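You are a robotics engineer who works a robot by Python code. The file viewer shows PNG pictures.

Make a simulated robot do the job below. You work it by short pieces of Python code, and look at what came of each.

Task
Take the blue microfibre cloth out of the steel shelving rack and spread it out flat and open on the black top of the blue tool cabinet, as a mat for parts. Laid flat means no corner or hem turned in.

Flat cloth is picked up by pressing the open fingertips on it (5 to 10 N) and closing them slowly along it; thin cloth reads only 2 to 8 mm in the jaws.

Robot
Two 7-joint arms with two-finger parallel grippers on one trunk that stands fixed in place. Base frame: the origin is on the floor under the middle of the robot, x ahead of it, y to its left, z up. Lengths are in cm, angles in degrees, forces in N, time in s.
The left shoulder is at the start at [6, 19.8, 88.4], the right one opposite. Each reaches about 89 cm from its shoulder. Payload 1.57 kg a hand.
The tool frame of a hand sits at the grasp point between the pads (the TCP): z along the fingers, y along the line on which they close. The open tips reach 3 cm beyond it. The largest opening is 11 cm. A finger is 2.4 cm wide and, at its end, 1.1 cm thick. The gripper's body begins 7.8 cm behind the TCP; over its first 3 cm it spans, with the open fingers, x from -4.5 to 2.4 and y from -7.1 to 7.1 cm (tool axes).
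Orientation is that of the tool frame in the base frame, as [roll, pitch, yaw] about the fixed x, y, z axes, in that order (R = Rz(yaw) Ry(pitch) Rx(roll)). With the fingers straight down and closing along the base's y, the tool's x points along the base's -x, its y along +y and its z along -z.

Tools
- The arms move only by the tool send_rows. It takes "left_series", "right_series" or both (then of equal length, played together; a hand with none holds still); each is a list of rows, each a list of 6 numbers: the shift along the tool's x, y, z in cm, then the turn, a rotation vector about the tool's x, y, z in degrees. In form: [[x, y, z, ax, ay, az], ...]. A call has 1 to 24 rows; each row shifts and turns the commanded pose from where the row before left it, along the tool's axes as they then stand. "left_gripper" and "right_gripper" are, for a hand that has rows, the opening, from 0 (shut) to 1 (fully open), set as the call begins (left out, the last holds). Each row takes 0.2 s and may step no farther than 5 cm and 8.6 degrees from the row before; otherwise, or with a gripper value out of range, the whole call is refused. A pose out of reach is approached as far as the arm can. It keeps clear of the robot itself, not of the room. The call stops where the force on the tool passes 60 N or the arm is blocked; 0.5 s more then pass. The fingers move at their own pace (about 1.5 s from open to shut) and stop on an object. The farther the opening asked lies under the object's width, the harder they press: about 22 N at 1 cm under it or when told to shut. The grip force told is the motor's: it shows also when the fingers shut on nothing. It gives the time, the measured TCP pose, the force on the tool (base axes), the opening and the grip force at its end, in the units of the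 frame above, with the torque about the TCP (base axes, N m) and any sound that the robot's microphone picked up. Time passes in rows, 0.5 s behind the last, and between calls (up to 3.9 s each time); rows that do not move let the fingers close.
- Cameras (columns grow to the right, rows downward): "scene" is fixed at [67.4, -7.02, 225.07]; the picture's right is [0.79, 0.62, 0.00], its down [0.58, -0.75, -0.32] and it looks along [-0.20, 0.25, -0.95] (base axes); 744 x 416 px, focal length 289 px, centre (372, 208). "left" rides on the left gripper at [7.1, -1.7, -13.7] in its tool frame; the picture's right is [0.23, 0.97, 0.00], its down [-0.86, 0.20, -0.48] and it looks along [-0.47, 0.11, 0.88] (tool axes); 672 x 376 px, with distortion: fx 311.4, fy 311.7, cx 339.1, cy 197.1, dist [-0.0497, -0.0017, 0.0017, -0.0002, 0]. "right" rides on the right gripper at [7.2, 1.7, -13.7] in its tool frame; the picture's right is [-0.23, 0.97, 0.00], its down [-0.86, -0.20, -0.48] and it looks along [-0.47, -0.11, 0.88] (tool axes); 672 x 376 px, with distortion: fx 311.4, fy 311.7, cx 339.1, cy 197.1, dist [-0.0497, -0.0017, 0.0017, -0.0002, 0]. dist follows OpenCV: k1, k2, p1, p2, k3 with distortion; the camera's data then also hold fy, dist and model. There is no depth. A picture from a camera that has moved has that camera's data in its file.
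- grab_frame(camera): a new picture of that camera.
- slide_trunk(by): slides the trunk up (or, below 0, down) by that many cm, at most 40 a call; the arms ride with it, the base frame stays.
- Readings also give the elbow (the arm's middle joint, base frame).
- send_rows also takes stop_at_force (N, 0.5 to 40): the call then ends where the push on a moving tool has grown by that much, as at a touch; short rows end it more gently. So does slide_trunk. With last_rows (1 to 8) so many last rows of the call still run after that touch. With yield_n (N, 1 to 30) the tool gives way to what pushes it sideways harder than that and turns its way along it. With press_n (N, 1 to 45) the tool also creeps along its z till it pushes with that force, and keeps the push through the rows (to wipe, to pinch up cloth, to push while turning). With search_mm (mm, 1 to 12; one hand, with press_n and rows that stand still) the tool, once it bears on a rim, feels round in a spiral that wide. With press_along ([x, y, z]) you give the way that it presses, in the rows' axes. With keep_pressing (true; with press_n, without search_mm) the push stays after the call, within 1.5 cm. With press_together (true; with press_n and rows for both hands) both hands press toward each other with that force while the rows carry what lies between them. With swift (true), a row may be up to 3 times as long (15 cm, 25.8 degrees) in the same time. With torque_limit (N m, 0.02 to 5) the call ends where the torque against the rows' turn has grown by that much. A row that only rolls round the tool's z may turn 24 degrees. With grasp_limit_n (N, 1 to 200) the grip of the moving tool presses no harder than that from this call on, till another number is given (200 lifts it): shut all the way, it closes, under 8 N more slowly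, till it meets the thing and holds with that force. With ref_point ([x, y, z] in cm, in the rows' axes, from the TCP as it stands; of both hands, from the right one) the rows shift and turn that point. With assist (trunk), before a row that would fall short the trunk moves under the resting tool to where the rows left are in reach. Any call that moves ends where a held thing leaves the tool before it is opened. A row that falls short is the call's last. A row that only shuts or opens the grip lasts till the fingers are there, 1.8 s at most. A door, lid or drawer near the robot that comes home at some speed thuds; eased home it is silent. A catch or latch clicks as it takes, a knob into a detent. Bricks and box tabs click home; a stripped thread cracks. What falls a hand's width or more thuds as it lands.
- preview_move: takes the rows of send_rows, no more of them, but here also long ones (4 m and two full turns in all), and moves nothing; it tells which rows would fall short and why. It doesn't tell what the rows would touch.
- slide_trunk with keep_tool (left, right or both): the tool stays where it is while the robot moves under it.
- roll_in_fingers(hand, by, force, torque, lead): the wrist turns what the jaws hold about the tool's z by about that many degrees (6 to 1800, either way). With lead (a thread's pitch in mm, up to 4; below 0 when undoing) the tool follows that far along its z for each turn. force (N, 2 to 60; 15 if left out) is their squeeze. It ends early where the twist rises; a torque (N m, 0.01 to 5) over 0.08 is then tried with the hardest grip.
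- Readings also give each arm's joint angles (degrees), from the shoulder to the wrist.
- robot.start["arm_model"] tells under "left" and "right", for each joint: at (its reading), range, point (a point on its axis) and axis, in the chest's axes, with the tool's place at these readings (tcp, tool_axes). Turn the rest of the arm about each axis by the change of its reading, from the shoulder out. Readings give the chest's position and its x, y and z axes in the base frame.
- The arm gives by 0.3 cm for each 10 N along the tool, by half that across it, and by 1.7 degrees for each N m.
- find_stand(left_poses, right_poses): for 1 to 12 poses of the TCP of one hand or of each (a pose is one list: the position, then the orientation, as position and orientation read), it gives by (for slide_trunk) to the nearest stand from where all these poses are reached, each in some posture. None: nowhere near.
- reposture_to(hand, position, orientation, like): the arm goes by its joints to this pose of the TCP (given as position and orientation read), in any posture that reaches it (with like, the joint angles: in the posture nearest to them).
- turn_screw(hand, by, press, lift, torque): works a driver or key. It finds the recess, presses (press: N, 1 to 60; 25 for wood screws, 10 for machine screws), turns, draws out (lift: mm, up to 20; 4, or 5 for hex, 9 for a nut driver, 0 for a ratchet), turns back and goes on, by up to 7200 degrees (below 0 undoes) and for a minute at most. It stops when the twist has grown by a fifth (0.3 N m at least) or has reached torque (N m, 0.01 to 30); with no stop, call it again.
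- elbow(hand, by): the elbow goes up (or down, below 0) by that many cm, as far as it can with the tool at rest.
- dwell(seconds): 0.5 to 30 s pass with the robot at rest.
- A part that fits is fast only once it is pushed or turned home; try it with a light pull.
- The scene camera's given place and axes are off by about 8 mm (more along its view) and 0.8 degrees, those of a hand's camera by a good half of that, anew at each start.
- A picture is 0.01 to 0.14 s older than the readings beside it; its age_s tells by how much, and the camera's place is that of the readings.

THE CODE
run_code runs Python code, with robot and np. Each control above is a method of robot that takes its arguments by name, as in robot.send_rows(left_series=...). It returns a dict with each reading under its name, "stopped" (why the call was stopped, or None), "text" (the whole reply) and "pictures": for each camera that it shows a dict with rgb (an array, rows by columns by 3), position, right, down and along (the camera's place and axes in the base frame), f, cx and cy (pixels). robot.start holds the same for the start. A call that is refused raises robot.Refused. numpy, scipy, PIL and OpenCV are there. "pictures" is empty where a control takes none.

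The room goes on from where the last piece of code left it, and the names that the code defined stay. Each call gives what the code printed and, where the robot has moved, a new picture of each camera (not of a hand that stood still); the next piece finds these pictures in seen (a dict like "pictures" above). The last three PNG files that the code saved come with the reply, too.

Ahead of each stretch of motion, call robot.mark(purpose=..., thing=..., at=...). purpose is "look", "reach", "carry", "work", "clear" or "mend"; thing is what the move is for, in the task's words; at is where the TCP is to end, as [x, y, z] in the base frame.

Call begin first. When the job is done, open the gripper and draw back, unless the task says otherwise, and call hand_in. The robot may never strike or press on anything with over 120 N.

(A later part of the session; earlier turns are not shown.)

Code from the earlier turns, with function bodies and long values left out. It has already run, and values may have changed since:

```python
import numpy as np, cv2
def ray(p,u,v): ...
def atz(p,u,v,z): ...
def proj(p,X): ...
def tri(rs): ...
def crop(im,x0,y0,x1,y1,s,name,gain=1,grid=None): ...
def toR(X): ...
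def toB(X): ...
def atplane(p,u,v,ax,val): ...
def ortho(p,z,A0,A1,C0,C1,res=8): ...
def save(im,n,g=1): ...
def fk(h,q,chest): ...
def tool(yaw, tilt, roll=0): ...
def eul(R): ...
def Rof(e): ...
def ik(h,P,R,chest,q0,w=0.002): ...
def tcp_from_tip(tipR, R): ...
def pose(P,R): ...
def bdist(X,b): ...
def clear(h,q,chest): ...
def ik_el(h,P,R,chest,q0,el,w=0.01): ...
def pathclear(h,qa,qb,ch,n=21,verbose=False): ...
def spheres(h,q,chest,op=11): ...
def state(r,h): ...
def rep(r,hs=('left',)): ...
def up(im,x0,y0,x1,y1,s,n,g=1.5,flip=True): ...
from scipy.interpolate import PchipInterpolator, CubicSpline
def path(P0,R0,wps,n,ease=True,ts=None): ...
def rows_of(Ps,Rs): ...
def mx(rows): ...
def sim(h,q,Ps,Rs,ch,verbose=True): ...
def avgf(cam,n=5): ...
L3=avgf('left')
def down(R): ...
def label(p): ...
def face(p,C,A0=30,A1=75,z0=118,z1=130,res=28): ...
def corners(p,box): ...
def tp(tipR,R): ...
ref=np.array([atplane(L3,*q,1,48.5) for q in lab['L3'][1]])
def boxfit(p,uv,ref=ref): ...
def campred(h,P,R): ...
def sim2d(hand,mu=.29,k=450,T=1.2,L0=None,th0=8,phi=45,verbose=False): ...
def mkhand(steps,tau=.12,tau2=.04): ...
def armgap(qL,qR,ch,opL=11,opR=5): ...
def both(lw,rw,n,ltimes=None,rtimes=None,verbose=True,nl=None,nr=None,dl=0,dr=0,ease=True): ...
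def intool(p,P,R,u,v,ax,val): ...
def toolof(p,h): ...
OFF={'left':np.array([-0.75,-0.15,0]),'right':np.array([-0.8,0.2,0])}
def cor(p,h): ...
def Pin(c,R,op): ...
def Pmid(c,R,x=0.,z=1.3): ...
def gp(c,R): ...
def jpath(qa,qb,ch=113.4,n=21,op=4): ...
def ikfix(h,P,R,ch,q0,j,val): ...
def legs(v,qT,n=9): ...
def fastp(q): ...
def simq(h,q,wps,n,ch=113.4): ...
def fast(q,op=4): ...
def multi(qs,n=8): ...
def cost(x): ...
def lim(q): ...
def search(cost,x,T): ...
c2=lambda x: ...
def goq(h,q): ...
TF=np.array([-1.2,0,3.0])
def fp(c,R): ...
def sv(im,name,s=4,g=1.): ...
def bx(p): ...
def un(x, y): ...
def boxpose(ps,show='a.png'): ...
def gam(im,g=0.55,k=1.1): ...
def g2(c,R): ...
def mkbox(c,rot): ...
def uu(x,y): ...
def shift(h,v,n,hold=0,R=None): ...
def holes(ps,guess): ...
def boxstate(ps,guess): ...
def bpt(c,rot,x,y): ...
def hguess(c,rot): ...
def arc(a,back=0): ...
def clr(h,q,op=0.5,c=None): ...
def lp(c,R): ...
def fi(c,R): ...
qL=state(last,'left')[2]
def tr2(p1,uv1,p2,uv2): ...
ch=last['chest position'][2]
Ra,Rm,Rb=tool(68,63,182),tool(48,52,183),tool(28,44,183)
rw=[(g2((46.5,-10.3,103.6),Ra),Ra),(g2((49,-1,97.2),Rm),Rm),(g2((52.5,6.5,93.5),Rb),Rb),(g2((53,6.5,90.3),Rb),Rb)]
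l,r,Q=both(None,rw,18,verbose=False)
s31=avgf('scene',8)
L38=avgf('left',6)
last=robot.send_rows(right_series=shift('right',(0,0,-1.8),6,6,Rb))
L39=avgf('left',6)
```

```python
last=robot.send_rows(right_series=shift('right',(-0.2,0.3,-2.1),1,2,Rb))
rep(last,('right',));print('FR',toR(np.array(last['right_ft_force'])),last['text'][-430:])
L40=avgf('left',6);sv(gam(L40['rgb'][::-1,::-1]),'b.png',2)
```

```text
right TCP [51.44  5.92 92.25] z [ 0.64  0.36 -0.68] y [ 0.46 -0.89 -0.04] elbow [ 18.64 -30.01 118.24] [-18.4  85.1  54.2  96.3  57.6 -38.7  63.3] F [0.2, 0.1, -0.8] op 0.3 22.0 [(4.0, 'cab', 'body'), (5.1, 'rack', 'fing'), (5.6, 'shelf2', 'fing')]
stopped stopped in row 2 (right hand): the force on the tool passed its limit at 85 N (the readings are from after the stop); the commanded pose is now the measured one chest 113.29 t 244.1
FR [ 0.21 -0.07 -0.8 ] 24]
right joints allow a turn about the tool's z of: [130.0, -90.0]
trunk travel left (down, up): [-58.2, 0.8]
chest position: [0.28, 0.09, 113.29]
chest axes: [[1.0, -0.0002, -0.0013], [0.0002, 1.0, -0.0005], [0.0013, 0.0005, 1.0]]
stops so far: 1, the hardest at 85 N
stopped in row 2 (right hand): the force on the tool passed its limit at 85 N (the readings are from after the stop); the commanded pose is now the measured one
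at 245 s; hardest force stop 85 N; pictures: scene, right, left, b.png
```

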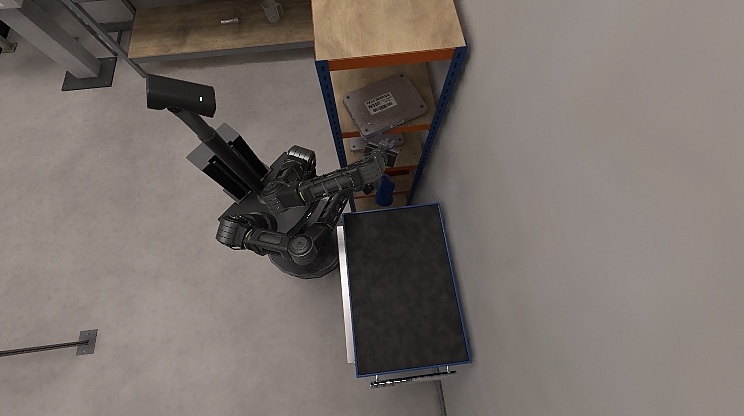

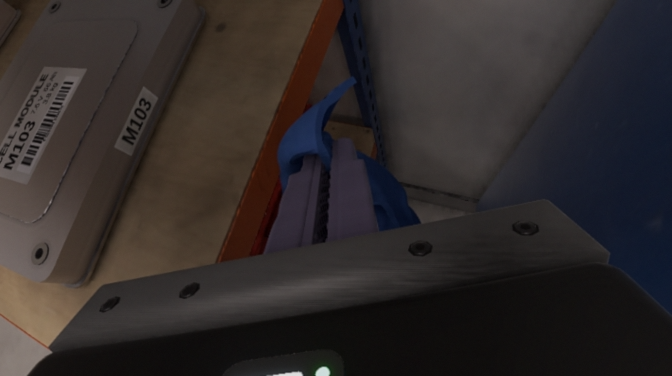

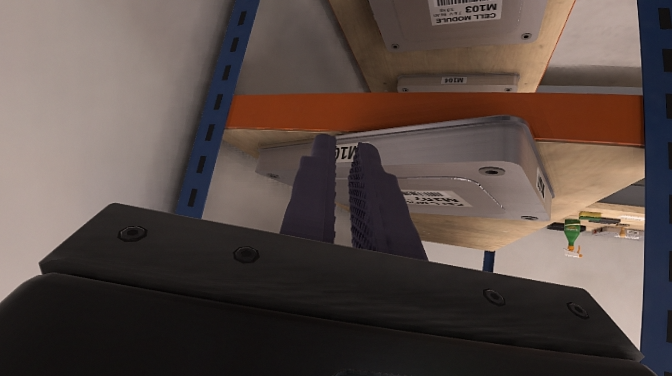

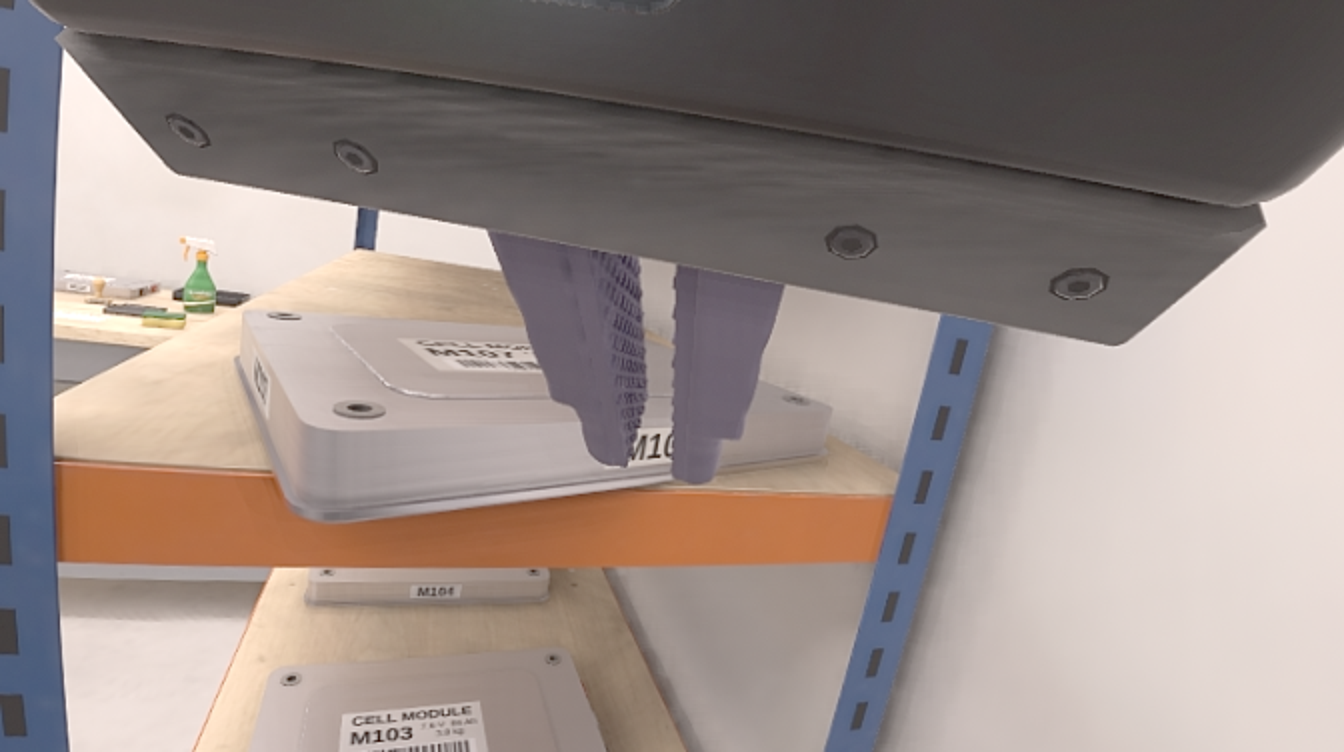

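```python
s32=avgf('scene',10)
bc,brot,H=boxstate(s32,hguess((57.1,25.4),19.5));print(bc,brot);boxd=mkbox(bc,brot)
print('ref',ref,'OFF',OFF)
c3=cor(L3,'left');print('true shift of L3 frame',toR(np.array(c3['position']))-toR(np.array(L3['position'])))
def pushsim(c,rot,wps,rho2=170,mu=0.5,half=5.1,face=10.7):
    t=np.linspace(0,1,len(wps));f=PchipInterpolator(t,np.array(wps,float));S=np.linspace(0,1,3000);W=f(S)
    c=np.array(c,float);th=np.radians(rot);anc=[None,None];log=[]
    for k,(A,C,y) in enumerate(W):
        y=np.radians(y);ps=[np.array([A,C])+s*half*np.array([np.sin(y),-np.cos(y)]) for s in(-1,1)]
        for it in range(3):
            Rm=np.array([[np.cos(th),-np.sin(th)],[np.sin(th),np.cos(th)]]);F=np.zeros(2);T=0
            for i,p in enumerate(ps):
                l=Rm.T@(p-c);pen=l[1]+face
                if pen<=0:anc[i]=None;continue
                if anc[i] is None:anc[i]=l[0]
                ft=l[0]-anc[i]
                if abs(ft)>mu*pen:ft=np.sign(ft)*mu*pen;anc[i]=l[0]-ft
                fl=np.array([ft,pen]);F+=Rm@fl;T+=l[0]*fl[1]-l[1]*fl[0]
            c+=0.25*F;th+=0.25*T/rho2
        if k%500==499:log.append((c.round(1),round(np.degrees(th),1),[None if a is None else round(a,1) for a in anc]))
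    return log
for wps in ([(59,9,76),(58.5,16,82),(56,26,87),(54.2,37,89),(53.8,48.9,90)],[(58,9,76),(57.5,16,82),(55,26,87),(53.6,37,89),(53.5,48.9,90)]):
  for rho2,mu in ((110,.5),(220,.5),(170,.3),(170,.9)):
    print(rho2,mu,pushsim(bc,brot,wps,rho2,mu)[1:])
  print()
```

```text
[57.06 25.39] 19.762420932394736
ref [[ 56.82  48.5  122.87]
 [ 50.72  48.5  122.84]
 [ 50.73  48.5  124.7 ]
 [ 56.82  48.5  124.76]] OFF {'left': array([-0.75, -0.15,  0.  ]), 'right': array([-0.8,  0.2,  0. ])}
true shift of L3 frame [0.41 0.35 0.54]
110 0.5 [(array([57.6, 31.4]), np.float64(11.1), [np.float64(-7.0), None]), (array([58.2, 36.7]), np.float64(-1.9), [np.float64(-7.0), None]), (array([56.8, 43.9]), np.float64(-1.7), [None, np.float64(3.2)]), (array([56. , 51.5]), np.float64(-0.6), [None, np.float64(3.2)]), (array([55.7, 59.6]), np.float64(-0.0), [np.float64(-7.0), np.float64(3.2)])]
220 0.5 [(array([57.2, 31.7]), np.float64(14.1), [np.float64(-7.2), None]), (array([57.1, 37.6]), np.float64(5.6), [np.float64(-7.2), None]), (array([57.1, 43.9]), np.float64(-1.6), [None, np.float64(3.0)]), (array([56.3, 51.5]), np.float64(-0.7), [None, np.float64(3.0)]), (array([55.9, 59.6]), np.float64(-0.1), [None, np.float64(3.0)])]
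170 0.3 [(array([56.9, 31.4]), np.float64(12.0), [np.float64(-6.5), None]), (array([56.9, 37.2]), np.float64(2.2), [np.float64(-6.5), None]), (array([56.3, 43.9]), np.float64(-1.6), [None, np.float64(3.7)]), (array([55.5, 51.5]), np.float64(-0.6), [None, np.float64(3.7)]), (array([55.2, 59.6]), np.float64(-0.0), [np.float64(-6.5), np.float64(3.7)])]
170 0.9 [(array([57.4, 31.6]), np.float64(13.2), [np.float64(-7.2), None]), (array([57.6, 37.3]), np.float64(3.0), [np.float64(-7.2), None]), (array([57.1, 43.9]), np.float64(-1.8), [None, np.float64(3.0)]), (array([56.3, 51.5]), np.float64(-0.7), [None, np.float64(3.0)]), (array([55.9, 59.6]), np.float64(-0.1), [None, np.float64(3.0)])]

110 0.5 [(array([57.7, 31.3]), np.float64(8.8), [np.float64(-7.6), None]), (array([58.1, 36.5]), np.float64(-3.4), [None, np.float64(2.6)]), (array([56.9, 43.9]), np.float64(-2.8), [None, np.float64(2.6)]), (array([56.2, 51.5]), np.float64(-0.7), [None, np.float64(2.6)]), (array([56. , 59.6]), np.float64(-0.1), [None, np.float64(2.6)])]
220 0.5 [(array([57.4, 31.8]), np.float64(12.9), [np.float64(-8.2), None]), (array([57.5, 37.4]), np.float64(3.4), [np.float64(-8.2), None]), (array([57.3, 43.8]), np.float64(-2.1), [None, np.float64(2.0)]), (array([56.8, 51.5]), np.float64(-0.7), [None, np.float64(2.0)]), (array([56.6, 59.6]), np.float64(-0.1), [None, np.float64(2.0)])]
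170 0.3 [(array([57. , 31.4]), np.float64(10.3), [np.float64(-7.2), None]), (array([57.2, 36.9]), np.float64(-0.5), [np.float64(-7.2), None]), (array([56.2, 43.9]), np.float64(-1.6), [None, np.float64(3.0)]), (array([55.7, 51.5]), np.float64(-0.6), [None, np.float64(3.0)]), (array([55.6, 59.6]), np.float64(-0.1), [None, np.float64(3.0)])]
170 0.9 [(array([57.7, 31.7]), np.float64(11.9), [np.float64(-8.3), None]), (array([58. , 37.1]), np.float64(0.7), [np.float64(-8.3), None]), (array([57.5, 43.9]), np.float64(-2.8), [None, np.float64(1.9)]), (array([56.9, 51.5]), np.float64(-1.1), [None, np.float64(1.9)]), (array([56.7, 59.6]), np.float64(-0.1), [None, np.float64(1.9)])]
at 251 s; pictures: none, as the robot has not moved
```

```python
wps=[(60,9.5,76),(59,16.5,82),(56.2,26,86),(54.2,37,89),(53.4,48.85,90)]
for rho2,mu in ((110,.5),(220,.5),(170,.3)): print(rho2,mu,pushsim(bc,brot,wps,rho2,mu)[2:])
ch=last['chest position'][2];qR=state(last,'right')[2]
def pw(w,z=125.0): R=tool(w[2],57);return (fp(np.array([w[0],w[1],z]),R),R)
lw=[pw((58.5,6.5,70),125.6)]+[pw(w) for w in wps[:4]]
l,r,Q=both(lw,None,24,verbose=False)
for q,e,P in Q['left'][::2]+Q['left'][-1:]: print(toR(P).round(1),q.round(0),round(e,1),toR(fk('left',q,ch)[2][3]).round(0),clr('left',q,9.3),armgap(q,qR,ch,9.3,1))
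print(mx(l),robot.preview_move(left_series=l)['text'])
```

```text
110 0.5 [(array([57.7, 36.9]), np.float64(-1.3), [np.float64(-6.3), None]), (array([56.3, 43.9]), np.float64(-1.9), [None, np.float64(3.9)]), (array([55.1, 51.5]), np.float64(-0.6), [None, np.float64(3.9)]), (array([54.6, 59.5]), np.float64(-0.0), [np.float64(-6.3), np.float64(3.9)])]
220 0.5 [(array([56.3, 37.6]), np.float64(5.9), [np.float64(-6.3), None]), (array([56.3, 43.9]), np.float64(-1.9), [None, np.float64(3.9)]), (array([55.2, 51.5]), np.float64(-0.6), [None, np.float64(3.9)]), (array([54.6, 59.5]), np.float64(-0.0), [np.float64(-6.3), np.float64(3.9)])]
170 0.3 [(array([56.5, 37.3]), np.float64(3.0), [np.float64(-6.0), None]), (array([56. , 43.9]), np.float64(-1.9), [None, np.float64(4.2)]), (array([54.9, 51.5]), np.float64(-0.6), [None, np.float64(4.2)]), (array([54.3, 59.5]), np.float64(-0.0), [np.float64(-6.0), np.float64(4.2)])]
[ 55.1   2.7 129.3] [ -65.   73. -126.   97.    7.   76.   56.] 0.0 [ 15. -15. 132.] [(3.5, 'box', 'fing'), (8.9, 'shelf', 'fing')] (8.8, 'elbow', 'elbow')
[ 56.1   2.7 127.5] [ -62.   76. -124.   97.    7.   76.   59.] 0.0 [ 16. -16. 131.] [(3.6, 'box', 'fing'), (8.2, 'shelf', 'fing')] (6.6, 'elbow', 'elbow')
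[ 57.7   3.8 126.1] [ -56.   77. -122.   95.    8.   76.   63.] 0.0 [ 19. -17. 129.] [(3.3, 'box', 'fing'), (7.0, 'shelf', 'fing')] (4.2, 'elbow', 'elbow')
[ 59.4   6.9 125.6] [ -49.   75. -121.   92.    8.   77.   65.] 0.0 [ 23. -16. 129.] [(1.3, 'box', 'fing'), (4.4, 'shelf', 'fing')] (3.7, 'elbow', 'elbow')
[ 59.2  10.4 125.6] [ -47.   73. -123.   94.    7.   76.   65.] 0.0 [ 24. -16. 130.] [(-1.8, 'box', 'fing'), (1.7, 'shelf', 'fing')] (4.0, 'elbow', 'elbow')
[ 58.4  14.1 125.6] [ -46.   72. -124.   97.    6.   73.   63.] 0.0 [ 24. -15. 130.] [(-3.0, 'box', 'fing'), (0.9, 'shelf', 'fing')] (4.6, 'elbow', 'elbow')
[ 57.5  17.5 125.6] [ -45.   71. -126.  101.    5.   69.   62.] 0.0 [ 25. -15. 131.] [(-3.0, 'box', 'fing'), (0.9, 'shelf', 'fing')] (5.3, 'elbow', 'elbow')
[ 56.5  21.  125.6] [ -44.   69. -128.  104.    4.   66.   61.] 0.0 [ 25. -14. 132.] [(-3.0, 'box', 'fing'), (0.9, 'shelf', 'fing')] (6.2, 'elbow', 'elbow')
[ 55.6  24.4 125.6] [ -43.   67. -129.  106.    3.   62.   59.] 0.0 [ 26. -13. 132.] [(-3.0, 'box', 'fing'), (0.9, 'shelf', 'fing')] (7.3, 'elbow', 'elbow')
[ 55.   27.9 125.6] [ -41.   64. -131.  107.    2.   58.   58.] 0.0 [ 27. -12. 133.] [(-3.0, 'box', 'fing'), (0.9, 'shelf', 'fing')] (8.6, 'elbow', 'elbow')
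[ 54.5  31.1 125.6] [ -39.   61. -132.  108.    1.   55.   57.] 0.0 [ 28. -11. 134.] [(-3.0, 'box', 'fing'), (0.9, 'shelf', 'fing')] (9.1, 'upper', 'fore')
[ 54.2  33.2 125.6] [ -37.   59. -132.  108.    1.   53.   56.] 0.0 [ 29. -10. 135.] [(-3.0, 'box', 'fing'), (0.9, 'shelf', 'fing')] (9.2, 'upper', 'wrist')
[ 54.1  33.8 125.6] [ -37.   58. -132.  107.    0.   53.   56.] 0.0 [ 30. -10. 135.] [(-3.0, 'box', 'fing'), (0.9, 'shelf', 'fing')] (9.2, 'upper', 'wrist')
(np.float64(1.9), np.float64(3.2)) every row is in reach
at 252 s; pictures: scene
```

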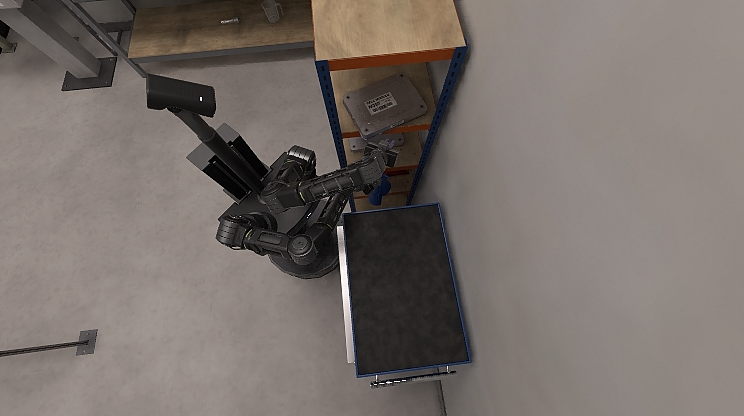

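```python
robot.mark(purpose='mend',thing='battery module that stood on the cloth',at=[float(x) for x in pw(wps[-1])[0]])
last=robot.send_rows(left_series=l,left_gripper=0.85);rep(last,('left',));print('FL',toR(np.array(last['left_ft_force'])),last['left_wrist_torque'],last['text'][-330:])
s33=avgf('scene',8);boxpose(s33)
L41=avgf('left',6);sv(gam(L41['rgb']),'b.png',2)
```

```text
left TCP [ 54.48  33.33 125.98] z [ 0.03  0.84 -0.54] y [-1.    0.03 -0.  ] elbow [ 28.99  -9.59 134.99] [ -37.8   58.2 -132.2  107.8   -0.1   52.3   55.9] F [7.2, -7.1, 1.3] op 9.34 0.2 [(1.0, 'shelf', 'fing'), (8.7, 'postF', 'body'), (10.9, 'top', 'wrist')]
stopped None chest 113.29 t 257.1
FL [  0.07 -10.11   1.3 ] [-0.01, -0.02, 0.03] 4.1, 96.4, 57.2, -38.7, 63.7]
right_elbow: [34.23, -8.4, 118.28]
left joints allow a turn about the tool's z of: [270.0, -140.0]
trunk travel left (down, up): [-58.2, 0.8]
chest position: [0.39, 0.07, 113.29]
chest axes: [[1.0, 0.0002, -0.0025], [-0.0002, 1.0, -0.0004], [0.0025, 0.0004, 1.0]]
stops so far: 1, the hardest at 85 N
at 259 s; pictures: scene, left, a.png, b.png
```

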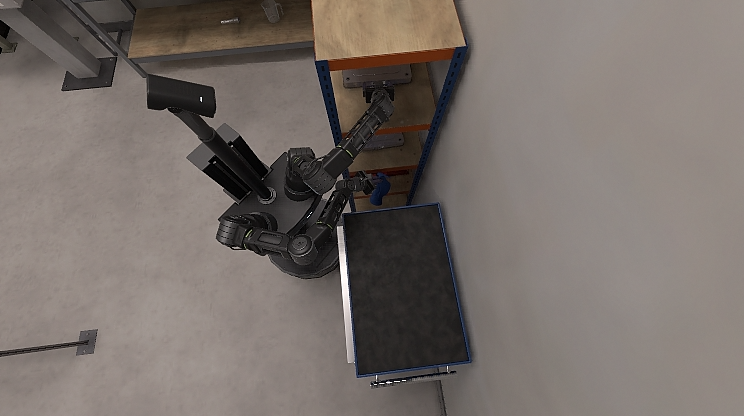

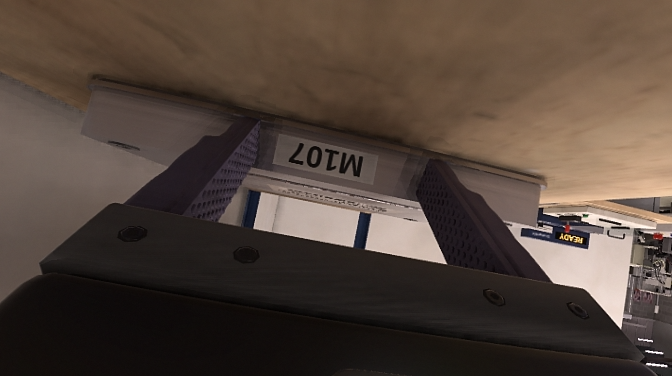

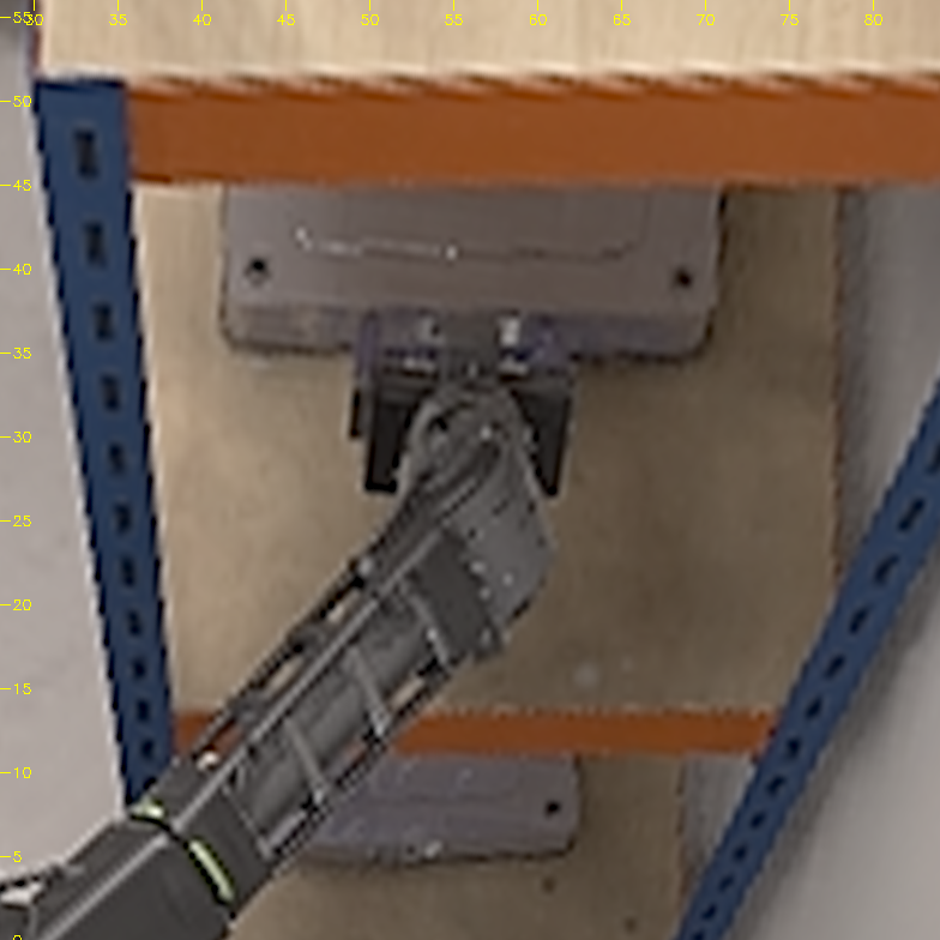

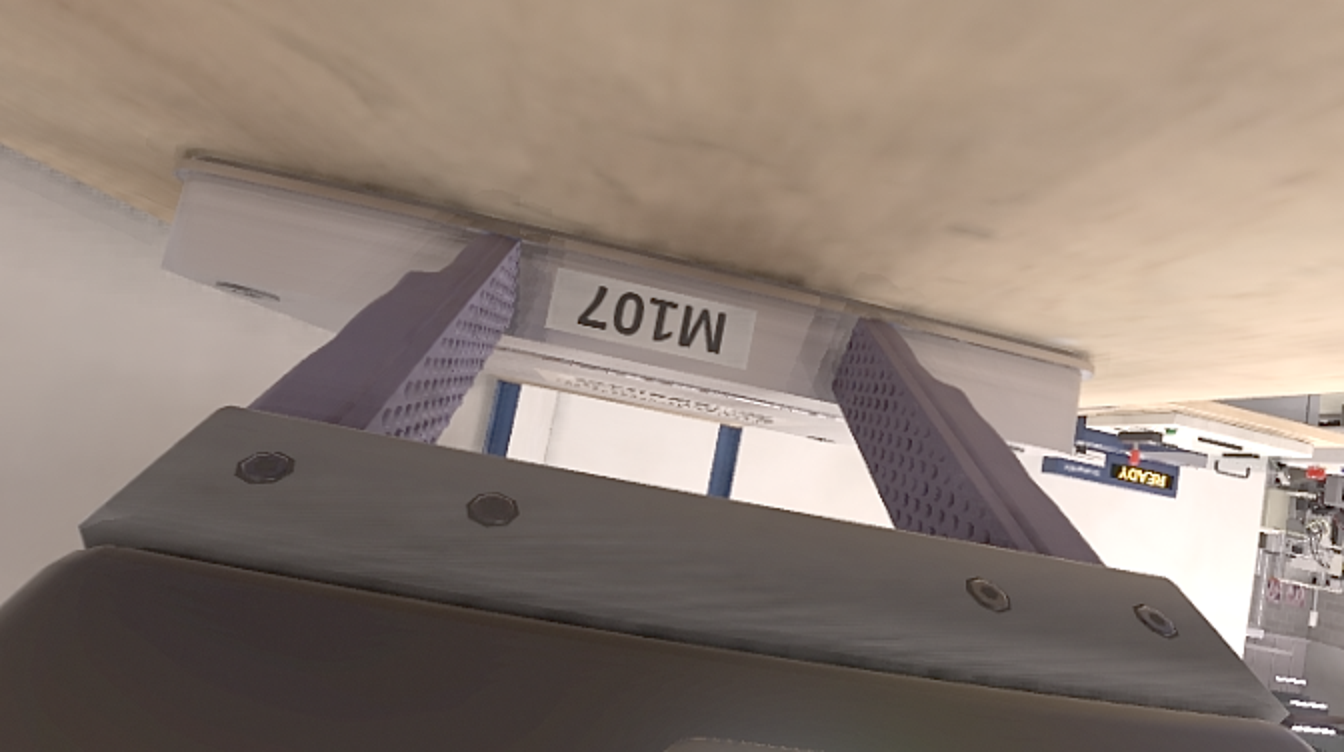

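```python
x,e=boxfit(L41,[(278,133.3),(378.5,154.7),(373,184.3),(272.5,163)]);print(x,e)
ch=last['chest position'][2];PL,RL,qL=state(last,'left');print(toR(PL+RL@TF))
tipnow=toR(PL+RL@TF)
tgt=(tipnow[0]-x[0]+0.0,tipnow[1]-x[1]+0.3,90.5);print(tgt)
l,r,Q=both([pw((tipnow[0]-x[0]*.6,tipnow[1]-x[1]*.5,91),125.1),pw(tgt,125.1)],None,10,verbose=False)
for q,e,P in Q['left'][1::2]: print(toR(P).round(1),q.round(0),round(e,1),toR(fk('left',q,ch)[2][3]).round(0),clear('left',q,ch))
print(mx(l),robot.preview_move(left_series=l)['text'])
```

```text
[  1.66 -12.14  -0.18  -1.37] 0.7965101897551676
[ 54.57  36.5  125.36]
(np.float64(52.91507125727839), np.float64(48.93884637373014), 90.5)
[ 54.2  35.2 125.9] [ -36.   56. -132.  107.   -1.   52.   56.] 0.0 [ 30.  -9. 135.] [(1.2, 'shelf', 'fing'), (8.2, 'postF', 'fore'), (10.7, 'top', 'wrist')]
[ 53.8  38.1 125.7] [ -32.   53. -132.  106.   -1.   50.   55.] 0.0 [ 31.  -7. 136.] [(1.1, 'shelf', 'fing'), (7.0, 'postF', 'fore'), (10.8, 'top', 'wrist')]
[ 53.4  41.  125.7] [ -30.   50. -131.  104.   -2.   47.   54.] 0.0 [ 32.  -5. 136.] [(1.0, 'shelf', 'fing'), (5.8, 'postF', 'fore'), (11.0, 'top', 'wrist')]
[ 53.1  43.9 125.7] [ -27.   46. -131.  103.   -3.   45.   53.] 0.0 [ 33.  -3. 137.] [(1.0, 'shelf', 'fing'), (4.4, 'postF', 'fore'), (11.5, 'top', 'fore')]
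[ 52.9  45.8 125.7] [ -26.   44. -131.  102.   -3.   43.   52.] 0.0 [ 33.  -2. 138.] [(1.0, 'shelf', 'fing'), (3.4, 'postF', 'elbow'), (11.2, 'top', 'elbow')]
(np.float64(1.5), np.float64(0.8)) every row is in reach
at 259 s; pictures: scene
```

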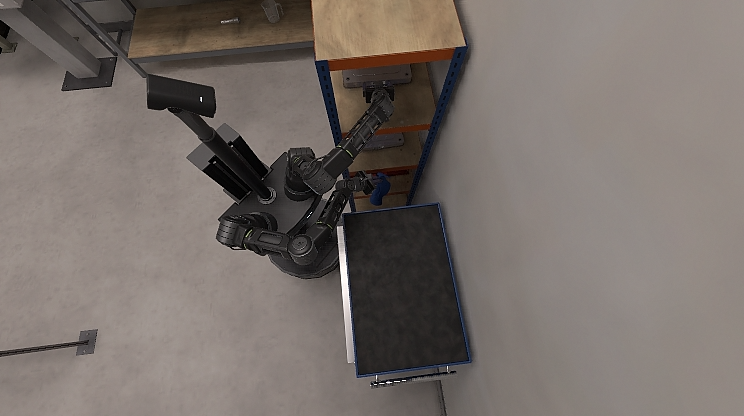

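```python
l,r,Q=both([pw((tipnow[0]-0.9,tipnow[1]-x[1]*.5,91),tipnow[2]),pw((53.1,tipnow[1]-x[1],90),tipnow[2])],None,10,verbose=False)
last=robot.send_rows(left_series=l);rep(last,('left',));print('FL',toR(np.array(last['left_ft_force'])),last['left_wrist_torque'])
L42=avgf('left',6);sv(gam(L42['rgb']),'b.png',2)
```

```text
left TCP [ 53.02  45.55 125.75] z [-0.01  0.84 -0.54] y [-1.   -0.01  0.  ] elbow [ 33.57  -2.17 137.79] [ -25.8   44.5 -131.2  102.8   -2.5   42.6   51.2] F [7.5, -5.1, 1.6] op 9.34 0.1 [(1.0, 'shelf', 'fing'), (3.5, 'postF', 'elbow'), (11.3, 'top', 'fore')]
stopped None chest 113.3 t 261.7
FL [ 1.7  -8.91  1.6 ] [0.06, -0.04, -0.19]
at 262 s; pictures: scene, left, b.png
```

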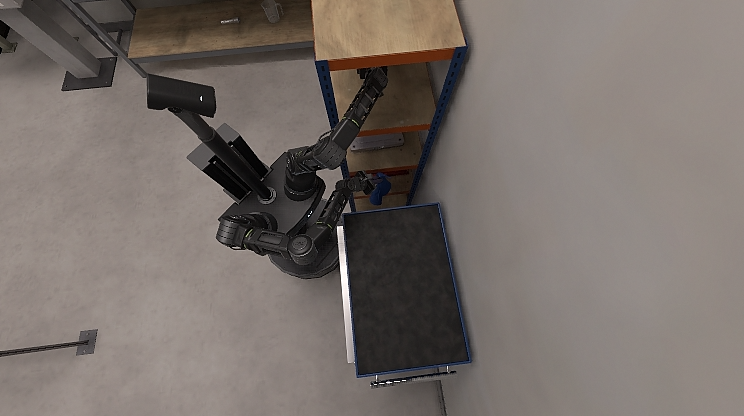

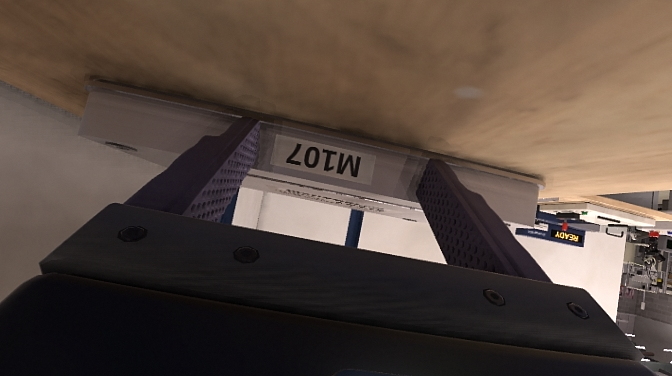

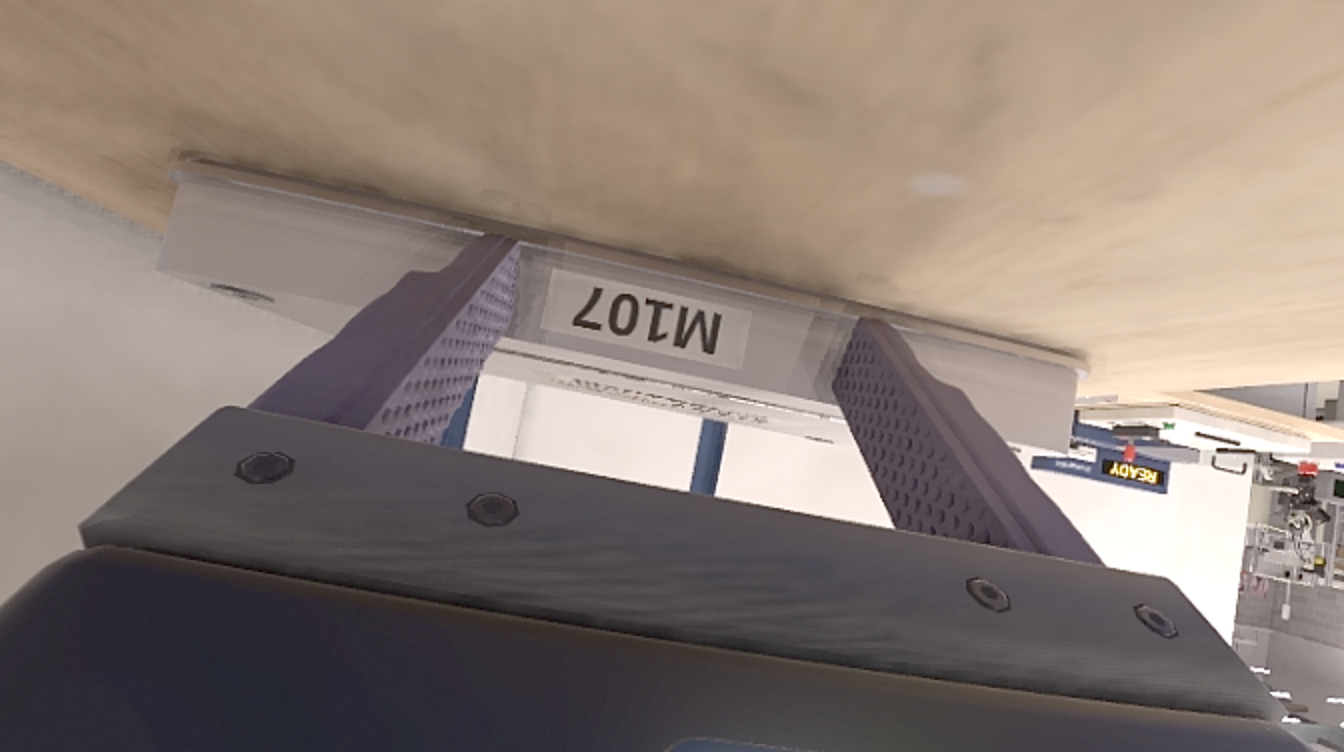

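```python
x,e=boxfit(L42,[(275.3,134),(375.5,155.2),(370,184.6),(270,163.5)]);print(x,e)
boxd=mkbox((54.4,59.6),0);ch=last['chest position'][2]
rw=[(toB(np.array([54,2,104.])),tool(28,55,183)),(toB(np.array([56,-10,124.])),tool(24,75,182)),(toB(np.array([56,-26,138.])),tool(16,88,181)),(toB(np.array([55,-41,142.])),tool(8,90,180))]
lw=[(toB(np.array([54.5,34,128.5])),tool(86,58)),(toB(np.array([57,12,133.])),tool(62,62))]
l,r,Q=both(lw,rw,24,dl=8,verbose=False)
for (a,ea,Pa),(b,e,Pb) in list(zip(Q['left'],Q['right']))[1::2]: print(toR(Pa).round(0),a.round(0),round(ea,1),clr('left',a,9)[0],'|',toR(Pb).round(0),b.round(0),round(e,1),toR(fk('right',b,ch)[2][3]).round(0),clr('right',b,1)[0],armgap(a,b,ch,9,1))
print(mx(l),mx(r),robot.preview_move(left_series=l,right_series=r)['text'])
```

```text
[ 0.26  0.26 -0.32  0.21] 0.9573366903300703
[ 53.  46. 126.] [ -25.   45. -131.  102.   -3.   43.   51.] 0.0 (-0.3, 'box', 'fing') | [52.  5. 95.] [-17.  82.  56.  97.  59. -38.  62.] 0.0 [ 18. -31. 119.] (4.5, 'cab', 'body') (8.9, 'upper', 'wrist')
[ 53.  46. 126.] [ -25.   45. -131.  102.   -3.   43.   51.] 0.0 (-0.3, 'box', 'fing') | [ 53.   4. 100.] [-15.  78.  59.  98.  63. -37.  60.] 0.0 [ 17. -32. 121.] (5.8, 'cab', 'body') (7.6, 'upper', 'wrist')
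[ 53.  46. 126.] [ -25.   45. -131.  102.   -3.   43.   51.] 0.0 (-0.3, 'box', 'fing') | [ 54.   1. 106.] [-12.  73.  63.  98.  67. -36.  56.] 0.0 [ 15. -34. 124.] (9.7, 'cab', 'body') (6.3, 'upper', 'wrist')
[ 53.  46. 126.] [ -25.   45. -131.  102.   -3.   43.   51.] 0.0 (-0.3, 'box', 'fing') | [ 55.  -2. 113.] [ -8.  68.  67.  99.  69. -33.  54.] 0.0 [ 13. -36. 125.] (14.1, 'shelf', 'body') (6.0, 'elbow', 'wrist')
[ 53.  43. 126.] [ -29.   47. -132.  104.   -2.   45.   51.] 0.0 (1.7, 'shelf', 'fing') | [ 56.  -6. 119.] [ -2.  64.  71.  99.  70. -29.  52.] 0.0 [ 10. -38. 126.] (17.8, 'shelf', 'fing') (4.5, 'elbow', 'wrist')
[ 54.  39. 127.] [ -34.   52. -134.  105.   -1.   49.   52.] 0.0 (2.8, 'shelf', 'fing') | [ 56. -10. 124.] [  3.  61.  75.  99.  71. -25.  50.] 0.0 [  8. -40. 127.] (17.4, 'wall', 'fing') (3.8, 'elbow', 'wrist')
[ 55.  34. 129.] [ -39.   57. -135.  105.   -0.   53.   52.] 0.0 (3.9, 'shelf', 'fing') | [ 56. -15. 130.] [  7.  58.  78.  96.  75. -22.  46.] 0.0 [  6. -41. 128.] (17.1, 'wall', 'fing') (4.6, 'elbow', 'body')
[ 55.  29. 130.] [ -45.   62. -136.  106.    0.   56.   52.] 0.0 (5.0, 'shelf', 'fing') | [ 56. -20. 135.] [ 11.  56.  82.  92.  83. -20.  36.] 0.0 [  4. -42. 128.] (17.2, 'wall', 'fing') (6.3, 'elbow', 'body')
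[ 56.  24. 131.] [ -51.   66. -136.  106.    1.   57.   51.] 0.0 (6.0, 'shelf', 'fing') | [ 56. -26. 138.] [ 15.  57.  86.  87.  91. -21.  25.] 0.0 [  3. -43. 127.] (17.4, 'wall', 'fing') (9.3, 'elbow', 'body')
[ 56.  19. 132.] [ -56.   69. -135.  106.    1.   59.   50.] 0.0 (7.1, 'shelf', 'fing') | [ 56. -33. 140.] [ 18.  60.  91.  81.  97. -25.  13.] 0.0 [  2. -44. 126.] (17.7, 'wall', 'fing') (13.2, 'elbow', 'body')
[ 57.  15. 133.] [ -60.   71. -134.  105.    2.   60.   49.] 0.0 (8.0, 'shelf', 'fing') | [ 55. -38. 142.] [ 19.  62.  94.  76. 101. -28.   5.] 0.0 [  2. -44. 125.] (18.2, 'wall', 'fing') (16.7, 'elbow', 'body')
[ 57.  12. 133.] [ -62.   72. -133.  104.    3.   61.   49.] 0.0 (8.5, 'shelf', 'fing') | [ 55. -41. 142.] [ 20.  63.  96.  72. 103. -30.  -1.] 0.0 [  2. -45. 125.] (18.5, 'wall', 'fing') (18.6, 'elbow', 'upper')
(np.float64(2.5), np.float64(3.1)) (np.float64(3.7), np.float64(3.3)) every row is in reach
at 262 s; pictures: scene
```

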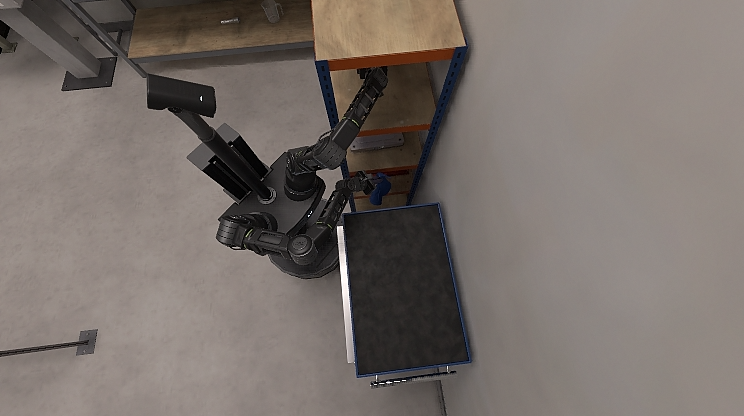

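```python
rw=[(toB(np.array([55,0,104.])),tool(28,55,183)),(toB(np.array([57,-13,124.])),tool(24,75,182)),(toB(np.array([56.5,-28,138.])),tool(16,88,181)),(toB(np.array([55,-41,143.])),tool(8,90,180))]
l,r,Q=both(lw,rw,24,dl=11,verbose=False)
print([armgap(a,b,ch,9,1)[0] for (a,_,_),(b,_,_) in zip(Q['left'],Q['right'])],mx(l),mx(r))
robot.mark(purpose='carry',thing='blue microfibre cloth',at=[float(x) for x in rw[-1][0]])
last=robot.send_rows(left_series=l,right_series=r,left_gripper=0.6);rep(last,('left','right'));print(last['text'][-330:])
s34=avgf('scene',6);R24=avgf('right',4);L43=avgf('left',4)
sv(gam(s34['rgb'][170:400,300:500]),'a.png',4.5)
```

```text
[9.8, 9.5, 9.1, 8.8, 8.5, 8.2, 8.2, 8.0, 7.8, 8.2, 8.9, 8.4, 7.9, 7.7, 8.0, 8.8, 10.0, 11.3, 12.7, 14.2, 15.7, 17.1, 18.2, 18.3] (np.float64(3.1), np.float64(3.8)) (np.float64(3.6), np.float64(3.2))
left TCP [ 56.8   12.37 133.03] z [ 0.41  0.78 -0.47] y [-0.88  0.47 -0.  ] elbow [ 16.22 -14.72 132.56] [ -61.8   72.5 -134.1  104.4    3.6   60.8   47.6] F [-0.3, -0.3, 0.1] op 6.67 0.1 [(8.2, 'postB', 'fing'), (8.3, 'shelf', 'fing'), (10.2, 'postF', 'body')]
right TCP [ 55.03 -40.98 142.9 ] z [0.99 0.14 0.  ] y [ 0.14 -0.99 -0.  ] elbow [  2.08 -44.15 125.55] [ 18.7  61.7  95.5  70.8 105.7 -29.8  -2.2] F [0.0, 0.0, -0.4] op 0.31 22.2 [(17.8, 'wall', 'fing'), (34.0, 'cab', 'elbow'), (34.1, 'hand', 'elbow')]
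stopped None chest 113.3 t 267.7
 125.55]
left joints allow a turn about the tool's z of: [260.0, -140.0]
right joints allow a turn about the tool's z of: [200.0, -170.0]
trunk travel left (down, up): [-58.2, 0.8]
chest position: [0.25, -0.05, 113.3]
chest axes: [[1.0, 0.0, -0.002], [0.0, 1.0, 0.0001], [0.002, -0.0001, 1.0]]
stops so far: 1, the hardest at 85 N
at 270 s; pictures: scene, right, left, a.png
```

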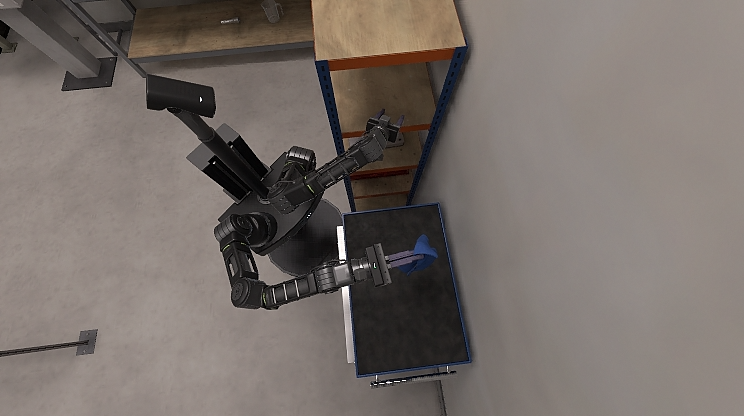

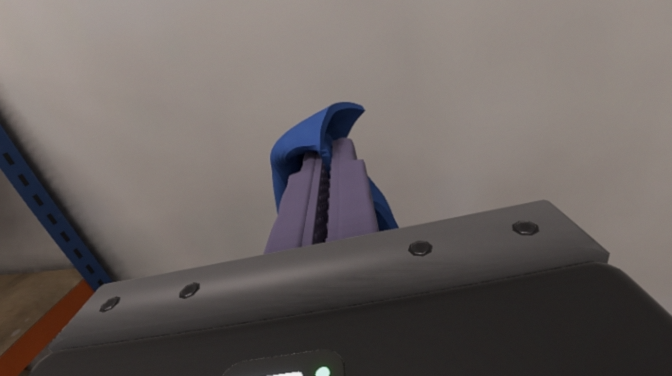

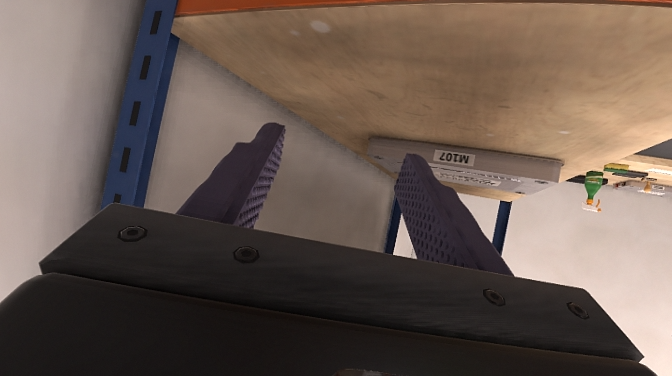

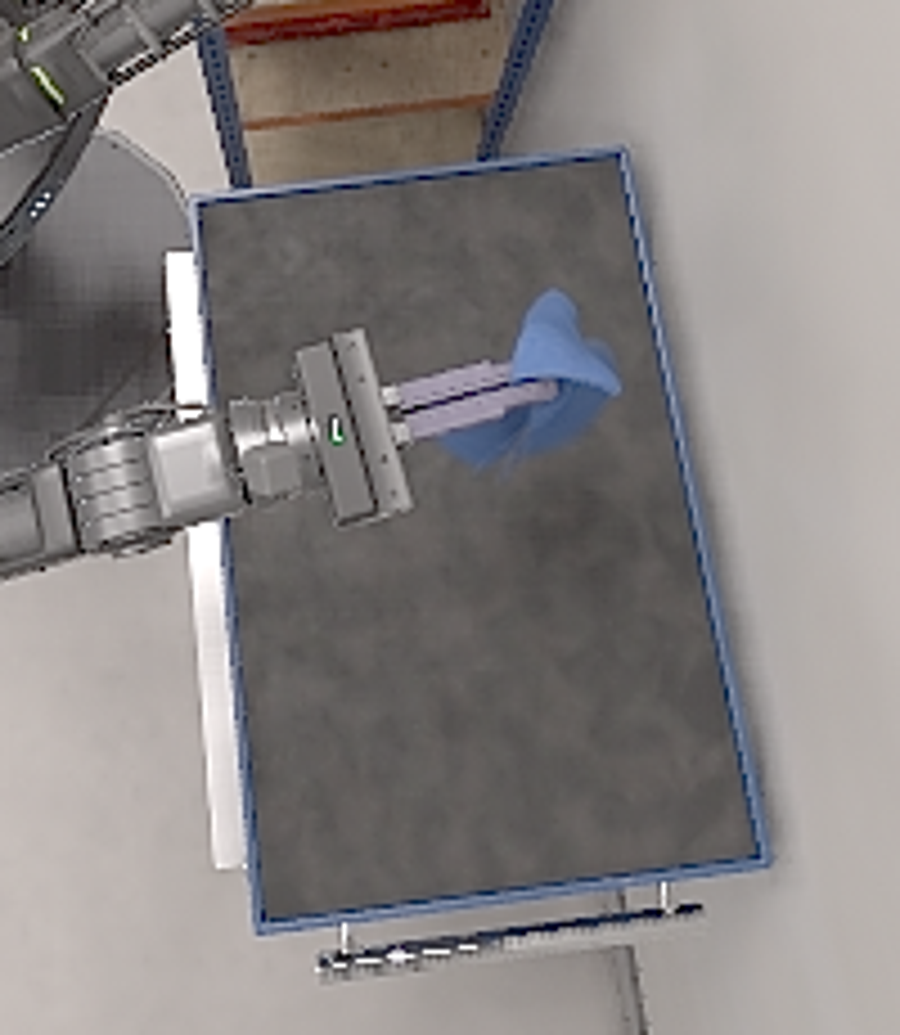

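```python
ch=last['chest position'][2];qR=state(last,'right')[2]
for tgt,yaw,tilt in (((49,-23,120),-40,58),((52,-20,121),-52,56)):
    lw=[(toB(np.array([59,0,130.])),tool(35,58)),(toB(np.array([57,-13,125.])),tool(-5,55)),(toB(np.array(tgt,float)),tool(yaw,tilt))]
    l,r,Q=both(lw,None,18,verbose=False)
    for q,e,P in Q['left'][1::2]: print(toR(P).round(0),q.round(0),round(e,1),toR(fk('left',q,ch)[2][3]).round(0),clr('left',q,6.6)[0],armgap(q,qR,ch,6.6,1))
    print(mx(l),robot.preview_move(left_series=l)['text'])
```

```text
[ 58.   9. 132.] [ -66.   73. -132.  105.    5.   60.   46.] 0.0 [ 15. -14. 133.] (8.0, 'shelf', 'fing') (17.3, 'elbow', 'upper')
[ 59.   4. 131.] [ -72.   72. -129.  106.    8.   56.   43.] 0.0 [ 12. -13. 133.] (9.3, 'shelf', 'fing') (16.5, 'elbow', 'upper')
[ 59.  -2. 130.] [ -80.   70. -126.  109.   10.   50.   38.] 0.0 [  9. -11. 134.] (10.8, 'postF', 'upper') (16.6, 'elbow', 'upper')
[ 59.  -6. 128.] [ -88.   66. -123.  113.   11.   44.   32.] 0.0 [  7.  -8. 136.] (10.8, 'postF', 'upper') (17.7, 'wrist', 'body')
[ 58. -10. 126.] [ -95.   60. -121.  117.   12.   36.   25.] 0.0 [  6.  -4. 138.] (10.8, 'postF', 'upper') (16.6, 'body', 'body')
[ 56. -14. 125.] [-105.   54. -120.  122.   12.   28.   18.] 0.0 [  5.   1. 140.] (10.8, 'postF', 'upper') (16.1, 'body', 'body')
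[ 54. -18. 123.] [-115.   48. -121.  128.   11.   20.   12.] 0.0 [  6.   6. 141.] (10.8, 'postF', 'upper') (16.2, 'body', 'body')
[ 51. -21. 121.] [-123.   41. -122.  133.    9.   13.    6.] 0.0 [  7.  10. 142.] (10.8, 'postF', 'upper') (16.1, 'body', 'body')
[ 49. -23. 120.] [-128.   36. -123.  135.    9.    9.    2.] 0.0 [  9.  12. 143.] (10.8, 'postF', 'upper') (16.4, 'body', 'body')
(np.float64(3.1), np.float64(6.6)) every row is in reach
[ 58.   9. 132.] [ -66.   73. -132.  105.    5.   59.   46.] 0.0 [ 14. -14. 133.] (8.0, 'shelf', 'fing') (17.2, 'elbow', 'upper')
[ 59.   3. 131.] [ -73.   72. -128.  106.    8.   55.   42.] 0.0 [ 11. -13. 133.] (9.8, 'shelf', 'fing') (16.5, 'elbow', 'upper')
[ 59.  -3. 129.] [ -82.   69. -125.  110.   10.   48.   37.] 0.0 [  8. -10. 135.] (10.8, 'postF', 'upper') (16.9, 'elbow', 'upper')
[ 58.  -8. 127.] [ -91.   65. -121.  115.   12.   41.   30.] 0.0 [  6.  -7. 137.] (10.8, 'postF', 'upper') (17.1, 'body', 'body')
[ 57. -12. 125.] [-100.   58. -120.  120.   12.   32.   22.] 0.0 [  5.  -2. 139.] (10.8, 'postF', 'upper') (16.1, 'body', 'body')
[ 56. -15. 124.] [-111.   48. -123.  125.   11.   24.   12.] 0.0 [  6.   4. 141.] (10.8, 'postF', 'upper') (16.9, 'body', 'body')
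[ 54. -18. 123.] [-125.   37. -130.  129.    8.   17.    1.] 0.0 [  9.  11. 143.] (10.8, 'postF', 'upper') (17.6, 'body', 'body')
[ 53. -19. 121.] [-128.   34. -135.  131.   39.   18.  -41.] 0.0 [ 11.  12. 143.] (9.5, 'postF', 'elbow') (18.4, 'body', 'body')
[ 52. -20. 121.] [-128.   32. -138.  131.   53.   22.  -61.] 0.0 [ 12.  13. 143.] (8.3, 'postF', 'elbow') (19.0, 'body', 'body')
(np.float64(3.4), np.float64(7.4)) every row is in reach
at 275 s; pictures: scene
```

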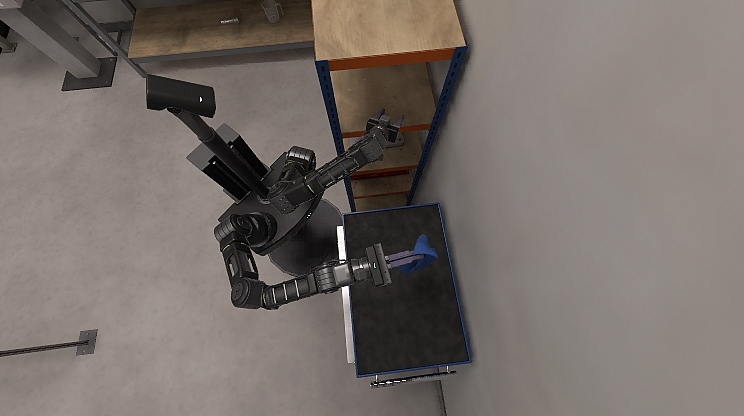

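```python
qL=state(last,'left')[2]
for tgt,yaw,tilt,el in (((54,-24,119),-42,56,(24,-6,146)),((55,-23,119),-48,56,(22,-8,144))):
    R=tool(yaw,tilt);qv,e=ik_el('left',toB(np.array(tgt,float)),R,ch,np.array([-95,45,-125,120,10,25,20.]),np.array(el,float),w=0.02);print(qv.round(0),round(e,2))
    for s in np.linspace(0,1,7):
        q=qL+(qv-qL)*s;T,R_,p,_=fk('left',q,ch);print('  ',toR(T).round(0),toR(p[3]).round(0),clr('left',q,6.6)[0],armgap(q,qR,ch,6.6,1))
    cp=campred('left',T,R_);print(toR(cp['position']),proj(cp,toB(np.array([[58,-41,98],[58,-41,112],[58,-41,125.]]))).round(0))
```

```text
[-105.   41. -113.  128.   70.   19.  -59.] 0.01
   [ 57.  13. 133.] [ 16. -15. 132.] (8.4, 'shelf', 'fing') (18.3, 'elbow', 'upper')
   [ 60.   7. 128.] [ 14. -12. 135.] (4.6, 'shelf', 'fing') (19.5, 'elbow', 'upper')
   [ 62.   1. 125.] [ 12.  -9. 137.] (8.7, 'shelf', 'fing') (21.3, 'elbow', 'upper')
   [ 62.  -6. 122.] [ 11.  -6. 139.] (10.8, 'postF', 'upper') (23.0, 'body', 'body')
   [ 61. -13. 121.] [ 10.  -3. 140.] (10.8, 'postF', 'upper') (19.9, 'body', 'body')
   [ 58. -19. 120.] [ 10.   1. 142.] (10.8, 'postF', 'upper') (17.5, 'body', 'body')
   [ 54. -24. 119.] [ 10.   4. 143.] (10.8, 'postF', 'upper') (15.9, 'body', 'body')
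[ 41.48 -15.01 120.77] [[265. -13.]
 [232. 115.]
 [200. 251.]]
[ -93.   51. -116.  127.   88.   39.  -78.] 0.01
   [ 57.  13. 133.] [ 16. -15. 132.] (8.4, 'shelf', 'fing') (18.3, 'elbow', 'upper')
   [ 59.   7. 127.] [ 15. -13. 134.] (3.9, 'shelf', 'fing') (18.9, 'elbow', 'upper')
   [ 61.   1. 123.] [ 13. -11. 136.] (8.5, 'shelf', 'fing') (19.9, 'elbow', 'upper')
   [ 61.  -6. 120.] [ 12.  -9. 137.] (10.8, 'postF', 'upper') (21.1, 'elbow', 'upper')
   [ 59. -13. 119.] [ 11.  -7. 138.] (10.8, 'postF', 'upper') (21.0, 'body', 'body')
   [ 57. -18. 119.] [ 10.  -4. 140.] (10.8, 'postF', 'upper') (19.1, 'body', 'body')
   [ 55. -23. 119.] [  9.  -2. 140.] (10.8, 'postF', 'upper') (17.4, 'body', 'body')
[ 43.49 -12.75 120.77] [[268.  -6.]
 [236. 119.]
 [205. 251.]]
at 275 s; pictures: none, as the robot has not moved
```

```python
lw=[(toB(np.array([60,0,129.5])),tool(35,58)),(toB(np.array([59,-13,124.])),tool(-5,56)),(toB(np.array([54,-24,118.5])),tool(-42,56))]
l,r,Q=both(lw,None,16,verbose=False);q=Q['left'][-1][0];print(q.round(0),toR(fk('left',q,ch)[2][3]).round(0),mx(l))
t=robot.preview_move(left_series=l)['text'];print(t)
if 'every row' in t:
    robot.mark(purpose='reach',thing='blue microfibre cloth',at=[float(x) for x in lw[-1][0]])
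    last=robot.send_rows(left_series=l);rep(last,('left',))
    L44=avgf('left',8);s35=avgf('scene',8);sv(gam(L44['rgb'][::-1,::-1]),'b.png',2);sv(gam(s35['rgb'][215:295,385:460]),'a.png',11)
```

```text
[-118.   25. -117.  129.    2.    7.    0.] [ 16.  11. 144.] (np.float64(3.5), np.float64(7.6))
every row is in reach
left TCP [ 54.28 -23.96 118.42] z [ 0.62 -0.55 -0.56] y [0.67 0.75 0.  ] elbow [ 15.27  10.37 144.21] [-117.    25.3 -117.2  128.6    4.2    6.7   -1.8] F [0.3, -0.4, 0.3] op 6.67 0.0 [(9.1, 'postF', 'elbow'), (11.2, 'shelf', 'upper'), (13.3, 'top', 'elbow')]
stopped None chest 113.3 t 279.2
at 280 s; pictures: scene, left, b.png, a.png
```

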